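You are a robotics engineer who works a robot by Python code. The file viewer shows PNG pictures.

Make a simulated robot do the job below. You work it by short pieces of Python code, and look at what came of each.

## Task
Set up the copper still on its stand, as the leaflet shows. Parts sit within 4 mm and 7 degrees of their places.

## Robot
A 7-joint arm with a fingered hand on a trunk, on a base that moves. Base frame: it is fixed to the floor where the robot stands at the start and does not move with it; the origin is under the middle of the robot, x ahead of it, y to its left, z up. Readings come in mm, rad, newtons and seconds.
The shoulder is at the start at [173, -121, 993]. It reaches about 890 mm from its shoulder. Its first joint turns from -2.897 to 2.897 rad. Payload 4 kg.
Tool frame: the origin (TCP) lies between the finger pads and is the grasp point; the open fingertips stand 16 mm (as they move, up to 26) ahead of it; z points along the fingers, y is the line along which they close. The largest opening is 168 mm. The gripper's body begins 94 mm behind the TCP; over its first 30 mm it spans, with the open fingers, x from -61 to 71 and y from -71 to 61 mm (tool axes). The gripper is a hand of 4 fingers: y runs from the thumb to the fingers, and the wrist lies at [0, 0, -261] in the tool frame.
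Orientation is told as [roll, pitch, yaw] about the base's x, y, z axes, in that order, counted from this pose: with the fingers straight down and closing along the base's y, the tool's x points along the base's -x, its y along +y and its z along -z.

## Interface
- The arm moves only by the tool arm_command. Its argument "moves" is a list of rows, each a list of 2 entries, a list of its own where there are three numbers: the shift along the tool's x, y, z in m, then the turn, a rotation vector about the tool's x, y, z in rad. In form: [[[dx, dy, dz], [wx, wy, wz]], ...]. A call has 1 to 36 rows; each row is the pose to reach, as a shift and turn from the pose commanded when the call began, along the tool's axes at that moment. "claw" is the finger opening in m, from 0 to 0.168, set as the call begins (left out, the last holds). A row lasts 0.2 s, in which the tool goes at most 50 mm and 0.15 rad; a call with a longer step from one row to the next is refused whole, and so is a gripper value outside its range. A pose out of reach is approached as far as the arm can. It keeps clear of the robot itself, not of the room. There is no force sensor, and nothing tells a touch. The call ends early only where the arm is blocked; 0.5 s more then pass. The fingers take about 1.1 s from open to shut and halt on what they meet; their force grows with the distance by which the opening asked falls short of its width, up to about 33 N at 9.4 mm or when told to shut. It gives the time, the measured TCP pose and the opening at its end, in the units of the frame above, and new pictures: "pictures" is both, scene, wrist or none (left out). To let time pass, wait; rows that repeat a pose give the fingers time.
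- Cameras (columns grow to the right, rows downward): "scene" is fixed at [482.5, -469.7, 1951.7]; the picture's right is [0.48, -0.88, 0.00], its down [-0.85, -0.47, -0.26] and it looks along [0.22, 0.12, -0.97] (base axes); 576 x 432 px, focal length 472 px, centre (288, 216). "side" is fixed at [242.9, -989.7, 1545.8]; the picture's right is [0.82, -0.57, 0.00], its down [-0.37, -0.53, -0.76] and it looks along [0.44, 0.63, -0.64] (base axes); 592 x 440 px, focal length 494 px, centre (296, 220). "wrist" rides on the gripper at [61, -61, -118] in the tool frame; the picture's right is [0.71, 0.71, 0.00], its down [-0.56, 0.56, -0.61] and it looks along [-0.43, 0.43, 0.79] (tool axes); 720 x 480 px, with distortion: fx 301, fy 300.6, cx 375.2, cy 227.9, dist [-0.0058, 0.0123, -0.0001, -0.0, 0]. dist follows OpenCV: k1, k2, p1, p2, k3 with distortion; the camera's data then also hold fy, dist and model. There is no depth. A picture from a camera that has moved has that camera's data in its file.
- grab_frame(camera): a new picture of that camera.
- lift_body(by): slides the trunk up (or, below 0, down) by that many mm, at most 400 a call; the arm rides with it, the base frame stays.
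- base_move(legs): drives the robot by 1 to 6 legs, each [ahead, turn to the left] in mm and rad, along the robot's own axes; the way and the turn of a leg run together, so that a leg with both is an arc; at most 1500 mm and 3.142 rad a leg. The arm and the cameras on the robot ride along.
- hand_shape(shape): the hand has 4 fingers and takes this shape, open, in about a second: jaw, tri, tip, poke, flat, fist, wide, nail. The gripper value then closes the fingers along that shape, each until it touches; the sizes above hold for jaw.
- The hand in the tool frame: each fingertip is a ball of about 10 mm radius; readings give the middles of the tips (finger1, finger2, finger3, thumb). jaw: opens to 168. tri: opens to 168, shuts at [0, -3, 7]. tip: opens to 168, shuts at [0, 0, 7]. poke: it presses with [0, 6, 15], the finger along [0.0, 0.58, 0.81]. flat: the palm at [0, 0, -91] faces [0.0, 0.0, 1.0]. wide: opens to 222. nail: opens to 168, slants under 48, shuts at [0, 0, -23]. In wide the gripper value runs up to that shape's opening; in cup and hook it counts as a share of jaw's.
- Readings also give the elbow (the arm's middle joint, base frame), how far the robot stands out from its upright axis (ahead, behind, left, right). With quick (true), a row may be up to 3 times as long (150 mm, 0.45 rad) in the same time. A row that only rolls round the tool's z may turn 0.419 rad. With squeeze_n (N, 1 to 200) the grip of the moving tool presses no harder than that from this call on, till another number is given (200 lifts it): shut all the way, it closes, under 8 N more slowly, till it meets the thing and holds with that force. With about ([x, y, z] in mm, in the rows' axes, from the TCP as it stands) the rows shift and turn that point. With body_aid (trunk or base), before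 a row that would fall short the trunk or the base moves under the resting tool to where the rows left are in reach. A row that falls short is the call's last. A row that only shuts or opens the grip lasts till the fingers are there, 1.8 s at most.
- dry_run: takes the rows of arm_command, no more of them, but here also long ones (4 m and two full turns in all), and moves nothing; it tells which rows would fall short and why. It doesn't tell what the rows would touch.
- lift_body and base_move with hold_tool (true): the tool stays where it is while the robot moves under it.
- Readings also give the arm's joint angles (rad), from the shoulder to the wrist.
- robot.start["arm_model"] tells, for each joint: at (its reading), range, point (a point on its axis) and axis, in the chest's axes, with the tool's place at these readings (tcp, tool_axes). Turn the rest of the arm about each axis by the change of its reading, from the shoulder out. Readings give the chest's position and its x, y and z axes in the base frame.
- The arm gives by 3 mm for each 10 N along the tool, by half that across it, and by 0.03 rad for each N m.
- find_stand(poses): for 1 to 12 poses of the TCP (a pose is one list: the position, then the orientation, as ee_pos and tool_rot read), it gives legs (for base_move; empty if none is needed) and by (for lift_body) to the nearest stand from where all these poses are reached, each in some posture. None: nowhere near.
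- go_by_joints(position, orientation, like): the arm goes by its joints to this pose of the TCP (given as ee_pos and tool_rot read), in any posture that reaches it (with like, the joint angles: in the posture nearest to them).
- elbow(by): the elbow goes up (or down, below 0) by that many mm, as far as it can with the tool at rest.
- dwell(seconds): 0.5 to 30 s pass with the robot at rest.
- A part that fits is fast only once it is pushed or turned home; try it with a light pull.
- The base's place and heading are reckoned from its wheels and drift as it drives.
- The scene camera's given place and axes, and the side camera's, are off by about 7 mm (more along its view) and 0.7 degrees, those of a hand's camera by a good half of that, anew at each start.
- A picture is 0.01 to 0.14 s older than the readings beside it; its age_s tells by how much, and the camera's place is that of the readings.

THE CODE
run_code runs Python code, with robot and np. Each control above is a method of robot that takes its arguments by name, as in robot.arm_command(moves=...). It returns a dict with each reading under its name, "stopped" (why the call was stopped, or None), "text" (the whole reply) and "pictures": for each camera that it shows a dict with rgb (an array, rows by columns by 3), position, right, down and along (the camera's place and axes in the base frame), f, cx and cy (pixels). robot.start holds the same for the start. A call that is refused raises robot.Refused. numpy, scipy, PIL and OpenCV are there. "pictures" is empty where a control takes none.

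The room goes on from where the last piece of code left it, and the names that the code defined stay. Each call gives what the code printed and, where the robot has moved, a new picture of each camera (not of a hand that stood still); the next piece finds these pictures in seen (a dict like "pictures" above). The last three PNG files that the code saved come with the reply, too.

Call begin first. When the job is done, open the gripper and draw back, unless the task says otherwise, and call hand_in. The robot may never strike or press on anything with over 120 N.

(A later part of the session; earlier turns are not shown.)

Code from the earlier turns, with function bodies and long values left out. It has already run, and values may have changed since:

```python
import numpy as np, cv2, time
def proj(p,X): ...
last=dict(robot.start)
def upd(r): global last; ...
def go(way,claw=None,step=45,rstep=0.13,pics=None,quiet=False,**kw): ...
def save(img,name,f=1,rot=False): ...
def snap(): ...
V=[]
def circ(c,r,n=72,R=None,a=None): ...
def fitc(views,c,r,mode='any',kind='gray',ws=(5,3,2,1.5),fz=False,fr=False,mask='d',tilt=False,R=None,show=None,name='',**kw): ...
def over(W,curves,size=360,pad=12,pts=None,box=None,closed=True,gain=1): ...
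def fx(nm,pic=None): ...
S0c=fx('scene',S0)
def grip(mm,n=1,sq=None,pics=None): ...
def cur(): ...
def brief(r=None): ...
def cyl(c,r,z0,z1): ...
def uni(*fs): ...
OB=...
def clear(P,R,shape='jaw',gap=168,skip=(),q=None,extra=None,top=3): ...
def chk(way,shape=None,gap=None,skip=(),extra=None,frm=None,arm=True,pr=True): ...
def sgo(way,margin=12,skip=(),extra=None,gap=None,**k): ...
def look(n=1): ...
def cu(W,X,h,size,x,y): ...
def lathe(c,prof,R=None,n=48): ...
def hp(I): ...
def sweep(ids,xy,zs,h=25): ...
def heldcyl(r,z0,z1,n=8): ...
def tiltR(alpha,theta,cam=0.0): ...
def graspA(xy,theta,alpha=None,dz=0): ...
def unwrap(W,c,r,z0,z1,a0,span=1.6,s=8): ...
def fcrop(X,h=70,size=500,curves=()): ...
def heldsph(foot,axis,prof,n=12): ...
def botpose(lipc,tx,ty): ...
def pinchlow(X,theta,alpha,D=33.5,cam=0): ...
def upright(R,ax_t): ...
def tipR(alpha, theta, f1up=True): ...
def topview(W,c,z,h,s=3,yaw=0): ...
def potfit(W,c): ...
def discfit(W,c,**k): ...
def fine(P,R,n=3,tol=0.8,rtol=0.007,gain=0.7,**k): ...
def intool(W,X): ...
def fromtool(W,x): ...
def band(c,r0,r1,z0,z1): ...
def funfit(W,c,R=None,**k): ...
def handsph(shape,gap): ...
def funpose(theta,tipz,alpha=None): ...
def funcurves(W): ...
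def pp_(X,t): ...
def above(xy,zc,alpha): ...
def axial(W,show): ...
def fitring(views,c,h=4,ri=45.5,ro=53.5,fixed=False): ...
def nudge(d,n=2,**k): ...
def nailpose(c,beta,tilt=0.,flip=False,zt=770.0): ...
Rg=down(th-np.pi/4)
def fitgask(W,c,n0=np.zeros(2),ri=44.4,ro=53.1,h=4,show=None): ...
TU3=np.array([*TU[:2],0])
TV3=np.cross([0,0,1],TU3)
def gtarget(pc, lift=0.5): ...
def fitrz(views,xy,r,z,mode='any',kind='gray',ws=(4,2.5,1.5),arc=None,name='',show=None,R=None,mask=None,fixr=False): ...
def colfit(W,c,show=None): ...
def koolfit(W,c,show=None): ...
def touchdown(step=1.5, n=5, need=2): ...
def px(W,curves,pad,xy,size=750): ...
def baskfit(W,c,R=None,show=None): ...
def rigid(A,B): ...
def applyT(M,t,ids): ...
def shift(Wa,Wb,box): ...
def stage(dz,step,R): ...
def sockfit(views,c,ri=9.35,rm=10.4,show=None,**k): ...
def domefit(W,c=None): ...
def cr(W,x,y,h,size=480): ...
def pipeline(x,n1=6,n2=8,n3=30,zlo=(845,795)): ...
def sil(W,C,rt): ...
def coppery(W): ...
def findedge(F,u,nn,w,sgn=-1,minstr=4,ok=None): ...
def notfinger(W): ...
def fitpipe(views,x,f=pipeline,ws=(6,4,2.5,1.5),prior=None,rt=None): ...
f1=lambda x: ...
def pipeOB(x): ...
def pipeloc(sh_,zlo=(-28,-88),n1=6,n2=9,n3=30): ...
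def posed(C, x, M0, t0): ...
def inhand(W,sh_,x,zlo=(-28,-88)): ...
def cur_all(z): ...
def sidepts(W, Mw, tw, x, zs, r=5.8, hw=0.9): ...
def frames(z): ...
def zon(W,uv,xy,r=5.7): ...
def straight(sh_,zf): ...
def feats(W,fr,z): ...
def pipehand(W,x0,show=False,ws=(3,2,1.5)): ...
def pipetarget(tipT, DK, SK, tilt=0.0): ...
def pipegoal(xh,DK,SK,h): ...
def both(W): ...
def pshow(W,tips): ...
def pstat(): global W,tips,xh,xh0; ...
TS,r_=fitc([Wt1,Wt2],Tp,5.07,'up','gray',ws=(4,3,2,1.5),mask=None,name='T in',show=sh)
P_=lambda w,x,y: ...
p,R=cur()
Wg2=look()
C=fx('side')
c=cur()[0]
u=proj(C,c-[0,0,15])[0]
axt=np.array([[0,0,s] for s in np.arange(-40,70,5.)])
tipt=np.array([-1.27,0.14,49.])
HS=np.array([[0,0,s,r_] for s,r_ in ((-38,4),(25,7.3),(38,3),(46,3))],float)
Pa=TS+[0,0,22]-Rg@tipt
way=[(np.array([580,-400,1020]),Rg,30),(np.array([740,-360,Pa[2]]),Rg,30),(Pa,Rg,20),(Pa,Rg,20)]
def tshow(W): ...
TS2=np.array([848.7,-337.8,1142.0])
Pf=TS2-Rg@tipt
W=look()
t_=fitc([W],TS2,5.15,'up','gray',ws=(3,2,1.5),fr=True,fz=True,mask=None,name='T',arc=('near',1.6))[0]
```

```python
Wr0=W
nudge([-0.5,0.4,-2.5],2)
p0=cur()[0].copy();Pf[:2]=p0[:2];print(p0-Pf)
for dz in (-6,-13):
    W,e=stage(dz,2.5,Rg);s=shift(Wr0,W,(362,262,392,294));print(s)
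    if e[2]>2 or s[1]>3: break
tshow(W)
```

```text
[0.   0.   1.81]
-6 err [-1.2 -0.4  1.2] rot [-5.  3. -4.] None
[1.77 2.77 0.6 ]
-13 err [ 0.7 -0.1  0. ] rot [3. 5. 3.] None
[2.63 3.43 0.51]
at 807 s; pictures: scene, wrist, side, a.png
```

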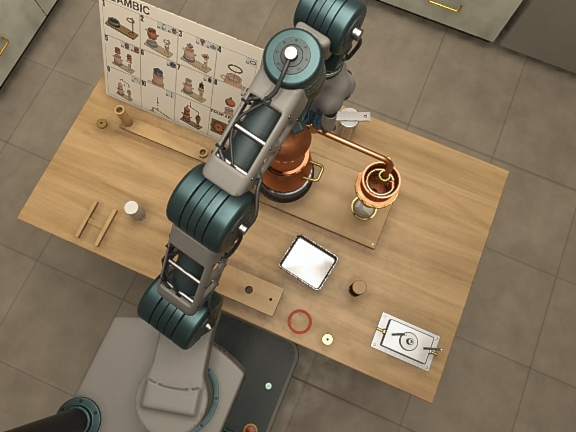

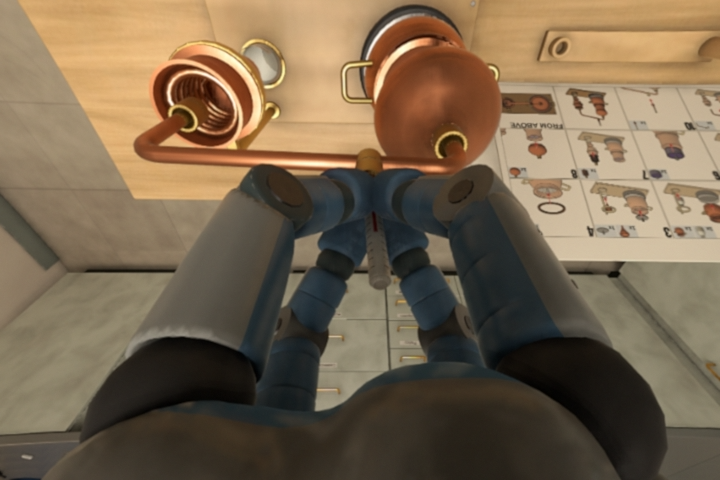

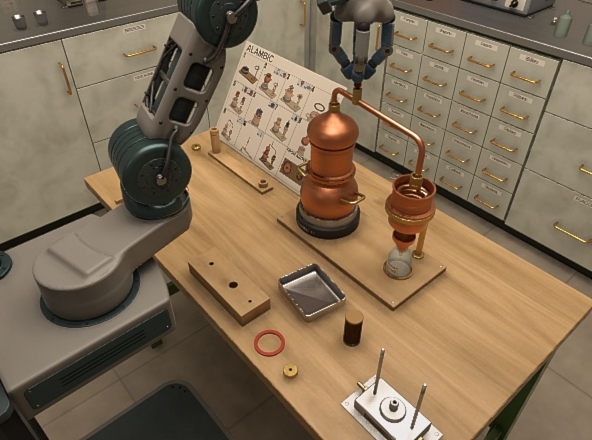

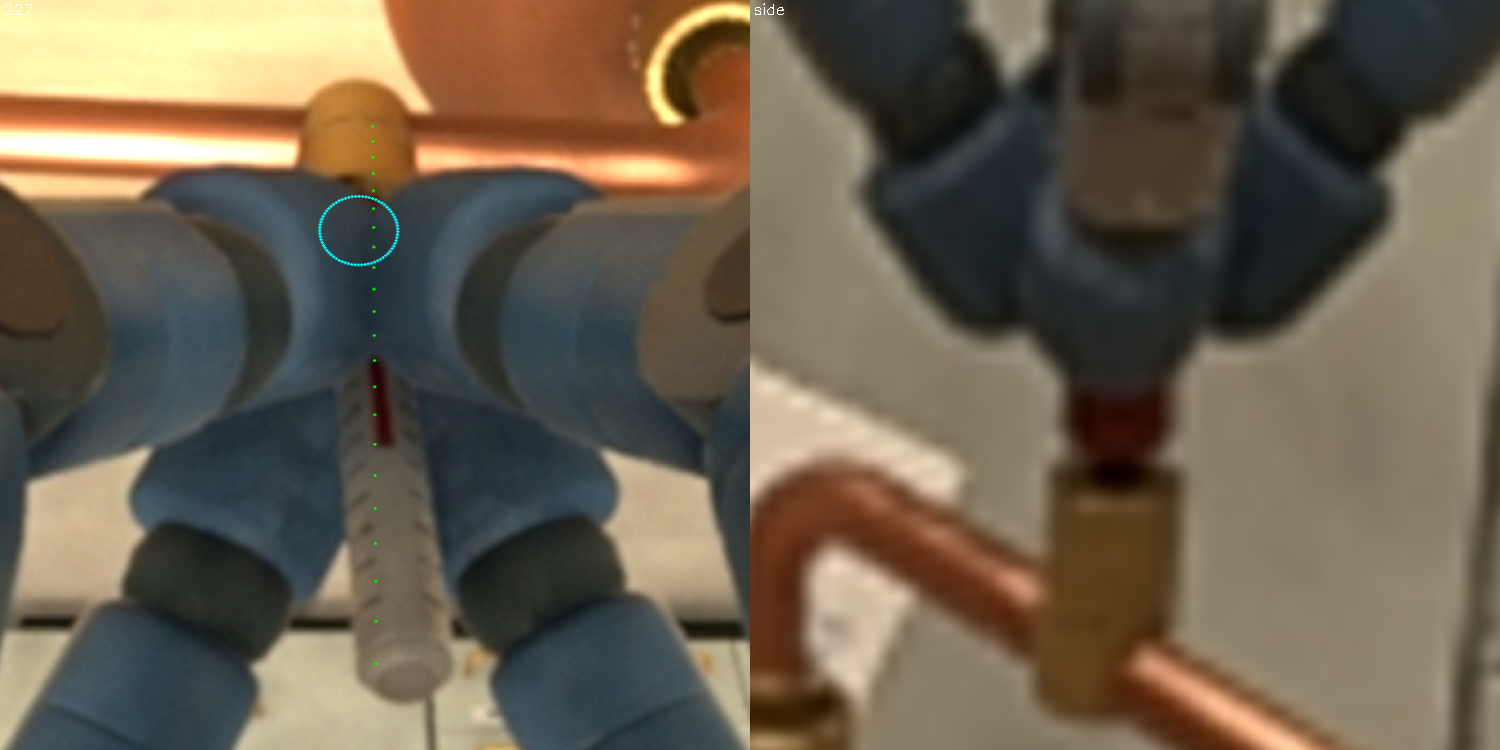

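```python
nudge(-TV3*1.8+[0,0,-2],2)
Wr1=snap();print(cur()[0]-TS2)
z0=cur()[0][2]
def redend(W):
    I=W['rgb'].astype(float);s=(I[...,0]-I[...,1])/(I[...,0]+20);prof=s[215:245,368:384].max(1);g=-np.gradient(prof);i=g.argmax();return 215+i+.5*(g[i-1]-g[i+1])/(g[i-1]-2*g[i]+g[i+1])
print(redend(Wr0),redend(Wr1))
for i in range(5):
    nudge([0,0,-1.5],2);W=snap()
    lag=(i+1)*1.5-(z0-cur()[0][2]);sl=redend(W)-redend(Wr1);print((cur()[0]-TS2).round(1),'lag',round(lag,2),'slip px',round(sl,2))
    if lag>2 or sl>1.2: break
tshow(W)
```

```text
[-1.923  0.61  35.426]
229.90477493085316 230.96411318650743
[-1.8  0.7 34.1] lag 0.13 slip px 0.22
[-0.5  1.5 32.4] lag -0.06 slip px 0.53
[-2.1  0.6 32.1] lag 1.18 slip px 0.79
[-1.8  0.4 32.5] lag 3.07 slip px 1.41
at 812 s; pictures: scene, wrist, side, a.png
```

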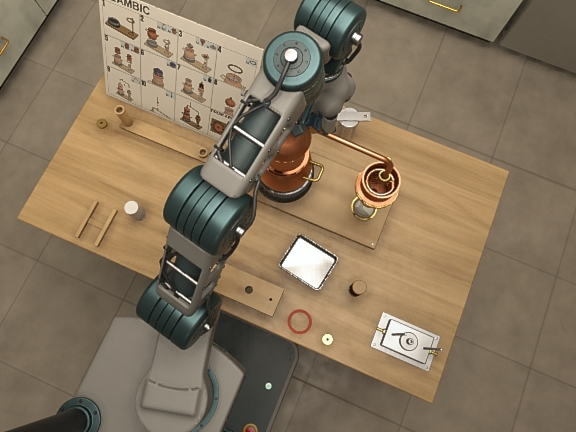

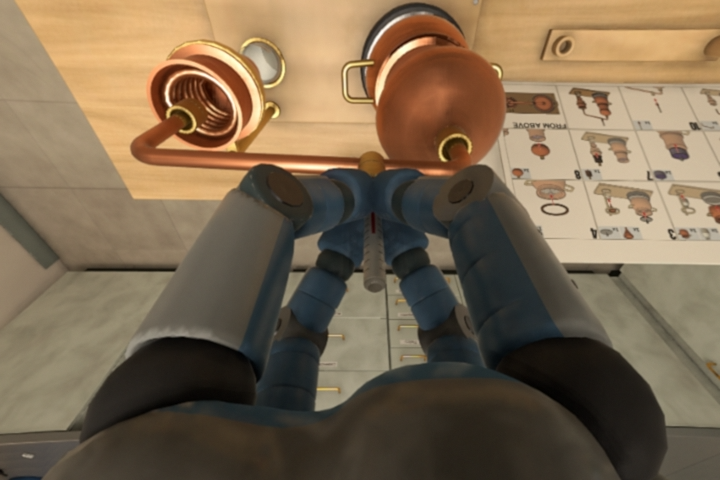

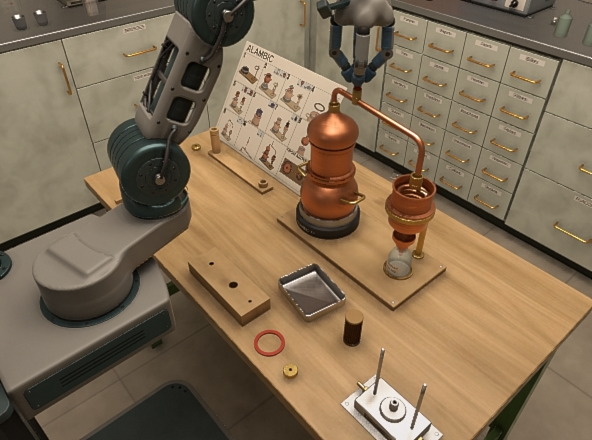

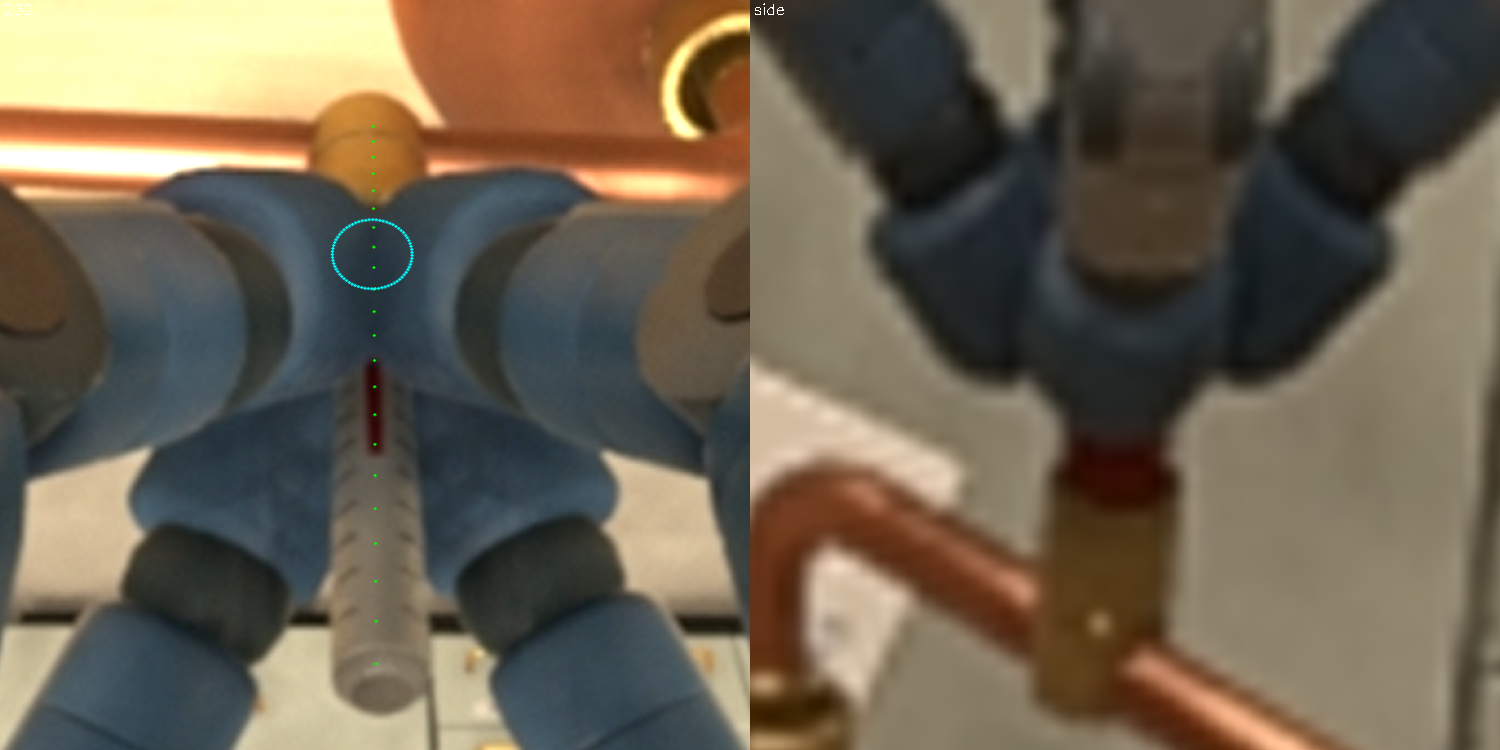

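```python
nudge([0,0,2.0],2)
grip(30,3)
Wo=snap()
grip(110,2)
OB['thermo']=uni(cyl(TS2,4,1140,1216),cyl(TS2,7.3,1140,1155))
p,R=cur()
sgo([(p+[0,0,25],Rg,8)])
W=look()
axw=np.array([[*TS2[:2],zz] for zz in np.arange(1142,1216,6.06)])
C=fx('side');u=proj(C,TS+[0,0,25])[0]
save(np.hstack([over(Wo,[axw],size=600,box=(373,215,85),gain=1.3),over(W,[axw],size=600,box=(373,200,85),gain=1.3),over(C,[],size=600,box=(*u,35))]),'a.png')
```

```text
clear [(48.7, 'thermo', 'tip3'), (51.8, 'pipe2', 'tip3'), (80.8, 'dome', 'tip2'), (157.8, 'column', 'tip2')] ikerr 0.0
t 816.7 W [ 848.  -337.3 1196.5] rpy [ 0.003  0.002 -0.689] gap 110.8 q [-0.178, 0.384, 0.464, 0.754, 0.012, 1.923, -0.998] chestz 1106.6 stop None
at 817 s; pictures: scene, wrist, side, a.png
```

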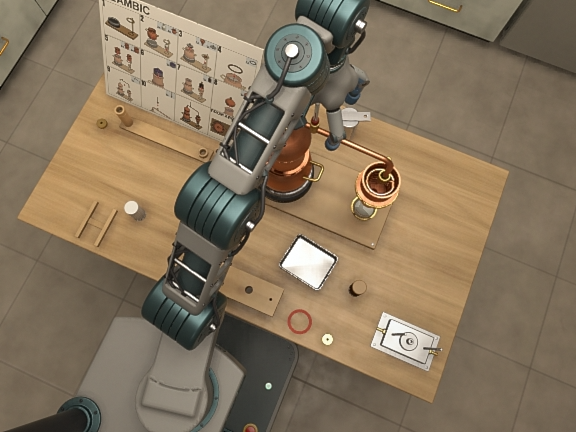

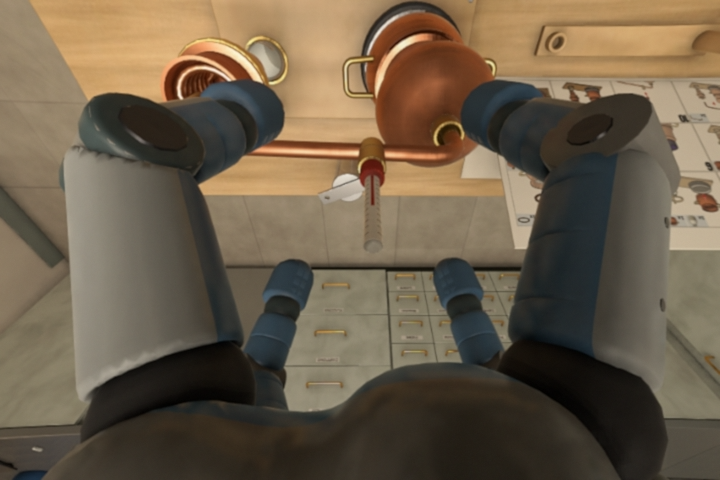

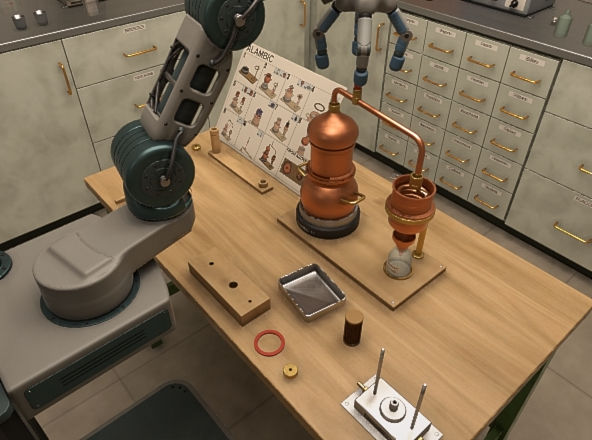

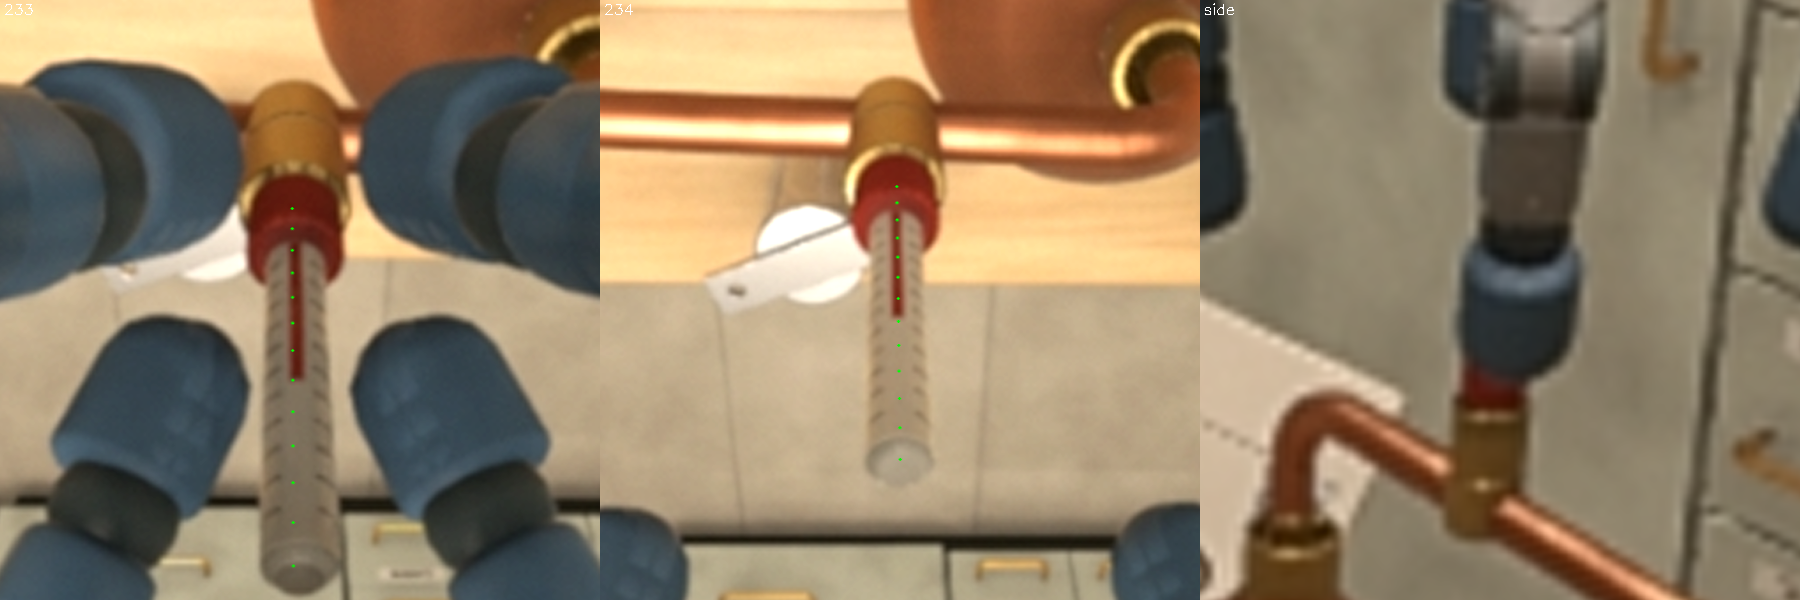

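```python
p,R=cur()
sgo([(p-TU3*150+[0,0,5],Rg,20)])
grip(168,1)
Wf1=look()
sgo([(np.array([670,-400,1100]),Rg,25),(np.array([680,-480,960]),Rg,25)])
Wf2=look()
save(np.hstack([cv2.resize(w['rgb'][::-1,::-1][60:420,180:540],(800,800),interpolation=cv2.INTER_CUBIC) for w in (Wf1,Wf2)]),'a.png')
```

```text
clear [(32.0, 'thermo', 'tip3'), (51.4, 'pipe2', 'tip3'), (93.3, 'dome', 'tip2'), (172.4, 'column', 'tip2')] ikerr 0.0
t 819.2 W [ 698.3 -352.6 1200.8] rpy [-0.     0.001 -0.685] gap 110.8 q [-0.3, 0.684, -0.141, 1.517, 0.003, 1.766, -1.169] chestz 1106.6 stop None
clear [(61.0, 'ring', 'tip3'), (61.7, 'cooler', 'tip3'), (69.3, 'dome', 'tip2'), (81.4, 'column', 'tip2')] ikerr 0.0
t 823.2 W [ 683.6 -481.1  961.7] rpy [-0.002 -0.005 -0.676] gap 167.9 q [-0.077, 0.799, 0.014, 2.215, 0.002, 0.908, -1.518] chestz 1106.6 stop None
at 824 s; pictures: scene, wrist, side, a.png
```

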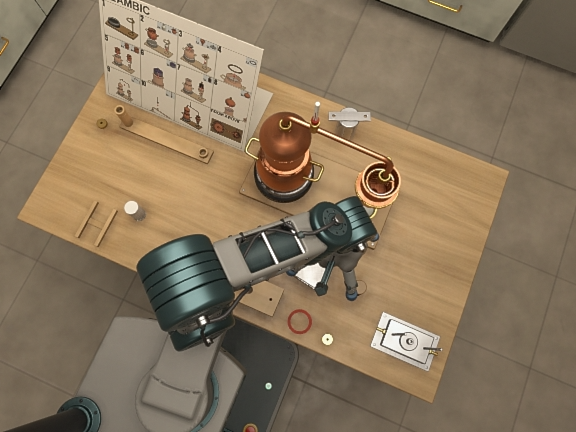

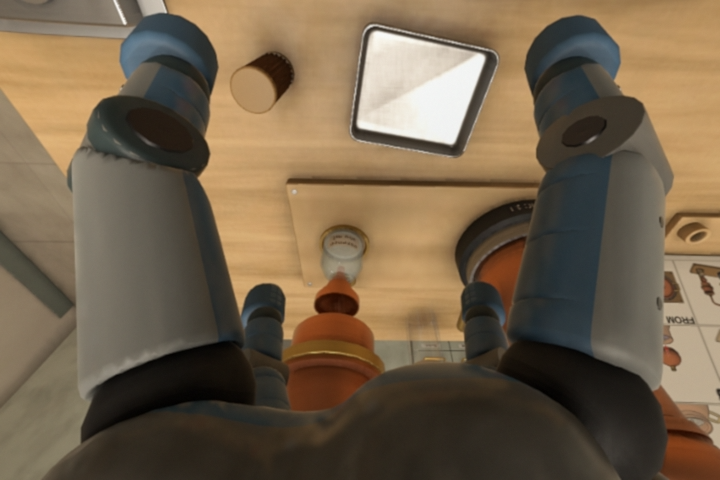

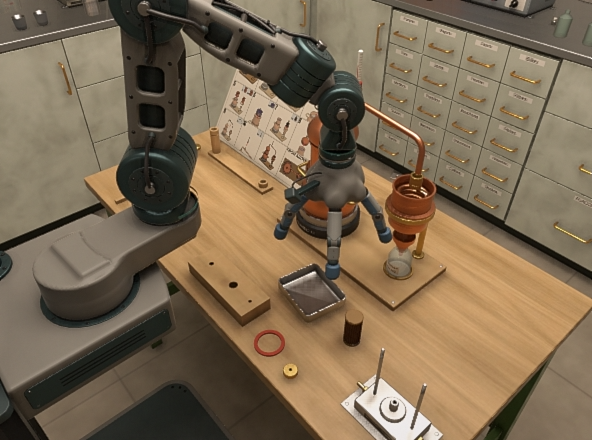

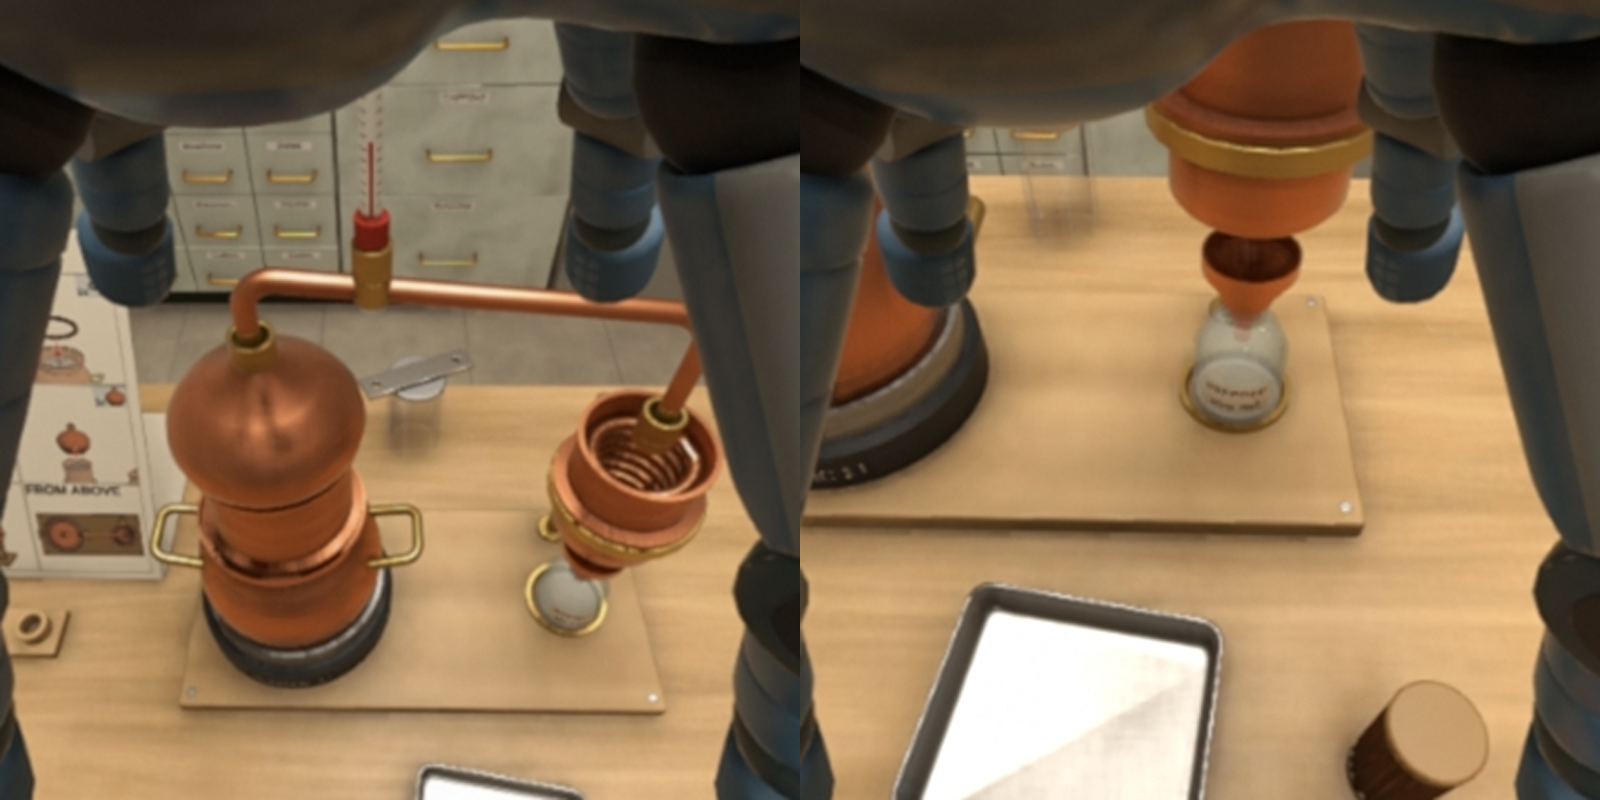

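```python
sgo([(np.array([700,-540,930]),Rg,20)])
Wf3=look()
sh=[]
sr,_=fitc([Wf2,Wf3],np.array([866.5,-499.7,779.2]),31.5,'ridge','rb',ws=(4,2,1.5),fr=True,fz=True,mask=None,name='small ring',arc=('near',2.0),show=sh)
fr_,frr=fitc([Wf2,Wf3],np.array([863.5,-500,879.5]),21,'up','gray',ws=(4,2,1.5),fz=True,mask=None,name='funnel in',arc=('near',1.9),show=sh)
br,_=fitc([Wf2,Wf3],np.array([865.3,-499.7,954.5]),49,'any','gray',ws=(2,1.5),fr=True,fz=True,mask=None,name='big ring',arc=('near',1.0))
print('funnel - small ring',(fr_-sr)[:2])
k1=fitc([Wf1,V[225]],np.array([867,-501.5,1025.3]),10.5,'ridge','gray',ws=(3,2,1.5),fr=True,fz=True,mask=None,name='coil sock',arc=('near',1.9))[0]
k2=fitc([Wf1,V[225]],np.array([865.4,-499.7,1000.3]),37.55,'any','gray',ws=(2,1.5),fr=True,fz=True,mask=None,name='cooler',arc=('near',1.9))[0]
print('coil - cooler',(k1-k2)[:2])
save(np.hstack([cv2.resize(s,(400,400)) for s in sh]),'a.png')
```

```text
clear [(54.2, 'ring', 'dist2'), (56.7, 'cooler', 'dist2'), (64.3, 'press', 'tip4'), (85.0, 'jar1', 'tip4')] ikerr 0.0
t 824.8 W [ 699.  -539.5  929.8] rpy [-0.001 -0.002 -0.688] gap 167.9 q [0.04, 0.759, 0.204, 2.103, 0.002, 0.833, -1.583] chestz 1106.6 stop None
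small ring c [ 864.9 -500.4  779.2] r 31.50  n [43, 30] med px 0.40
funnel in c [ 862.86 -501.19  879.5 ] r 23.46  n [53, 54] med px 0.21
big ring c [ 865.99 -501.43  954.5 ] r 49.00  n [11, 14] med px 0.14
funnel - small ring [-2.04  -0.785]
coil sock c [ 866.53 -501.19 1025.3 ] r 10.50  n [54, 55] med px 0.19
cooler c [ 865.54 -500.67 1000.3 ] r 37.55  n [49, 48] med px 0.44
coil - cooler [ 0.989 -0.524]
at 825 s; pictures: scene, wrist, side, a.png
```

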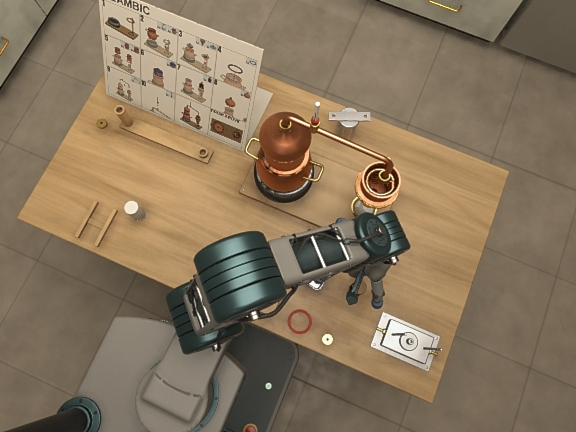

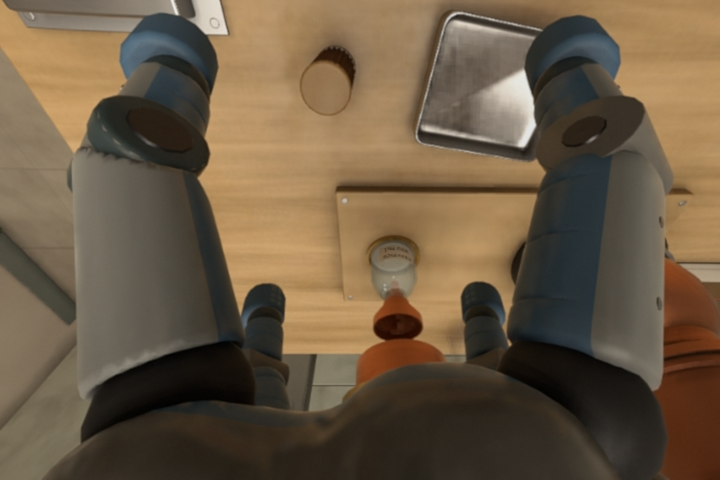

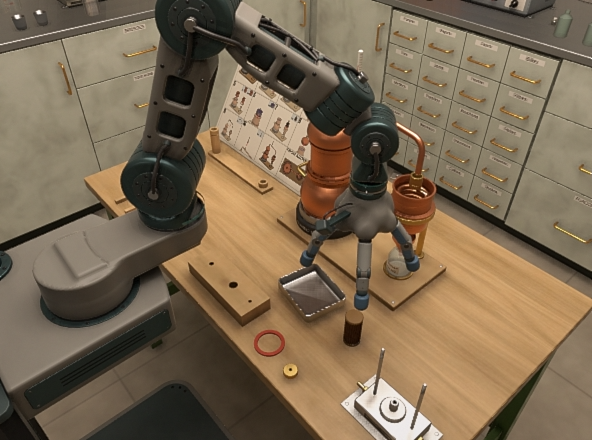

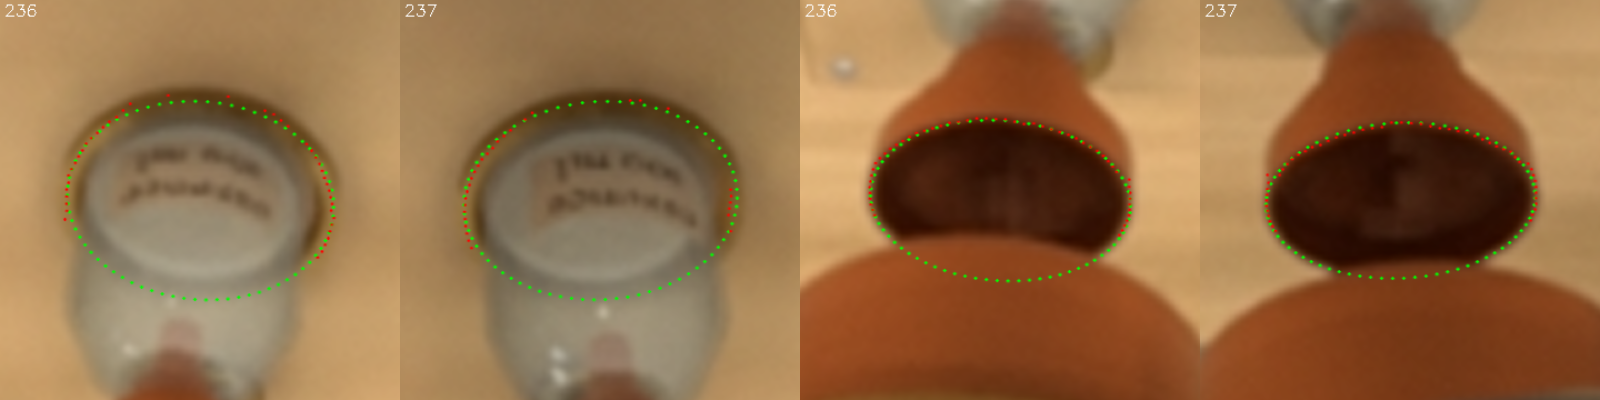

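```python
sgo([(np.array([660,-480,1050]),Rg,30),(np.array([620,-400,1080]),Rg,30)])
r=upd(robot.base_move(legs=[[-220,0]]));brief(r)
upd(robot.dwell(seconds=3))
S1=fx('scene');D1=fx('side')
save(np.vstack([np.hstack([S0c['rgb'],S1['rgb']])]),'a.png')
u=proj(D1,np.array([855,-390,990.]))[0]
save(over(D1,[],size=1000,box=(u[0],u[1]+10,135)),'b.png')
```

```text
clear [(56.6, 'ring', 'tip2'), (58.9, 'cooler', 'dist2'), (67.5, 'press', 'tip4'), (90.9, 'jar1', 'tip4')] ikerr 0.0
t 827.4 W [ 617.6 -403.  1079.4] rpy [ 0.003  0.001 -0.687] gap 167.9 q [-0.209, 0.881, -0.447, 2.201, -0.009, 1.389, -1.447] chestz 1106.3 stop None
t 829.1 W [ 398.7 -424.2 1080.1] rpy [ 0.003  0.004 -0.686] gap 167.9 q [-0.208, 0.883, -0.445, 2.199, -0.014, 1.389, -1.443] chestz 1106.4 stop None
at 832 s; pictures: scene, wrist, side, a.png, b.png
```

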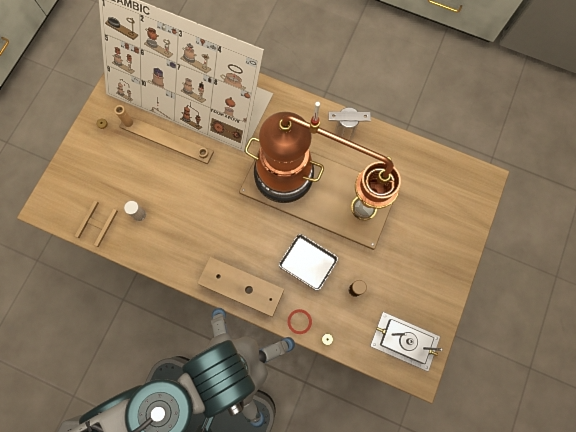

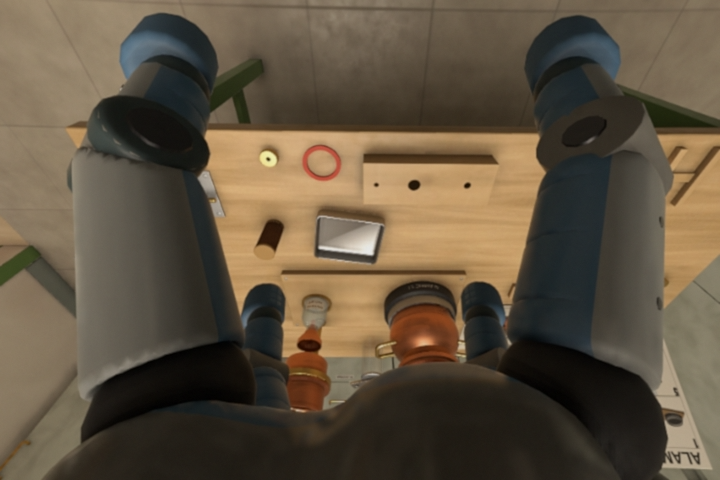

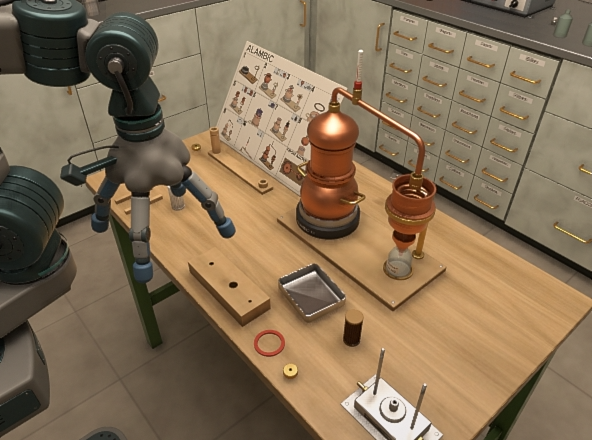

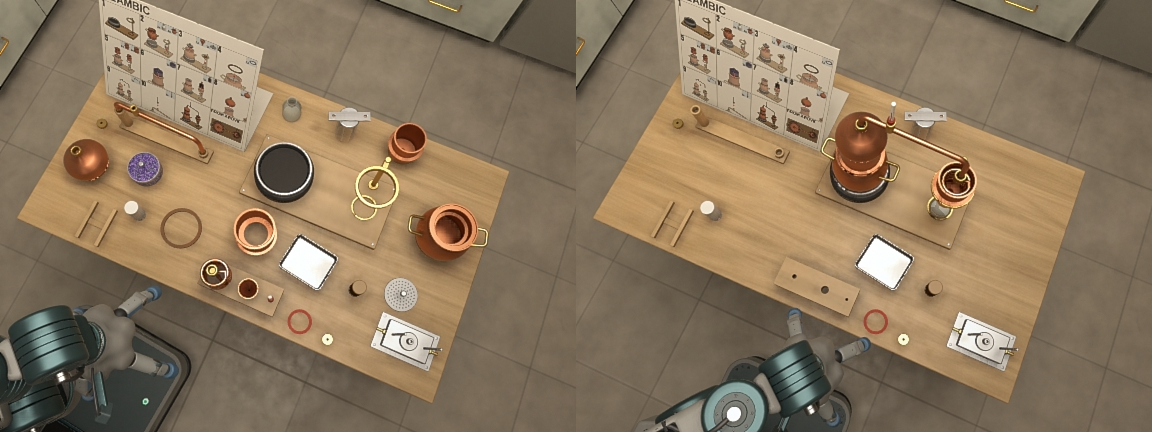

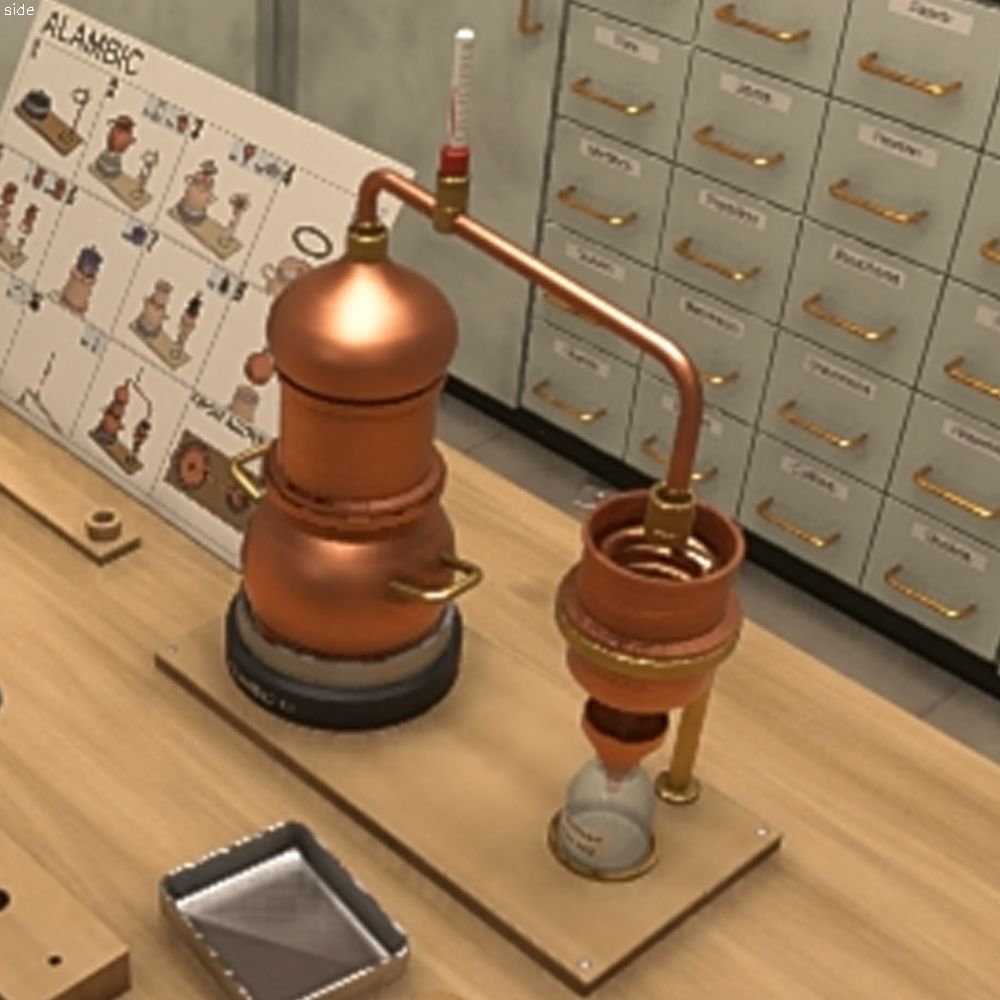

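Request:
hand_in()

```text
Handed in.
```

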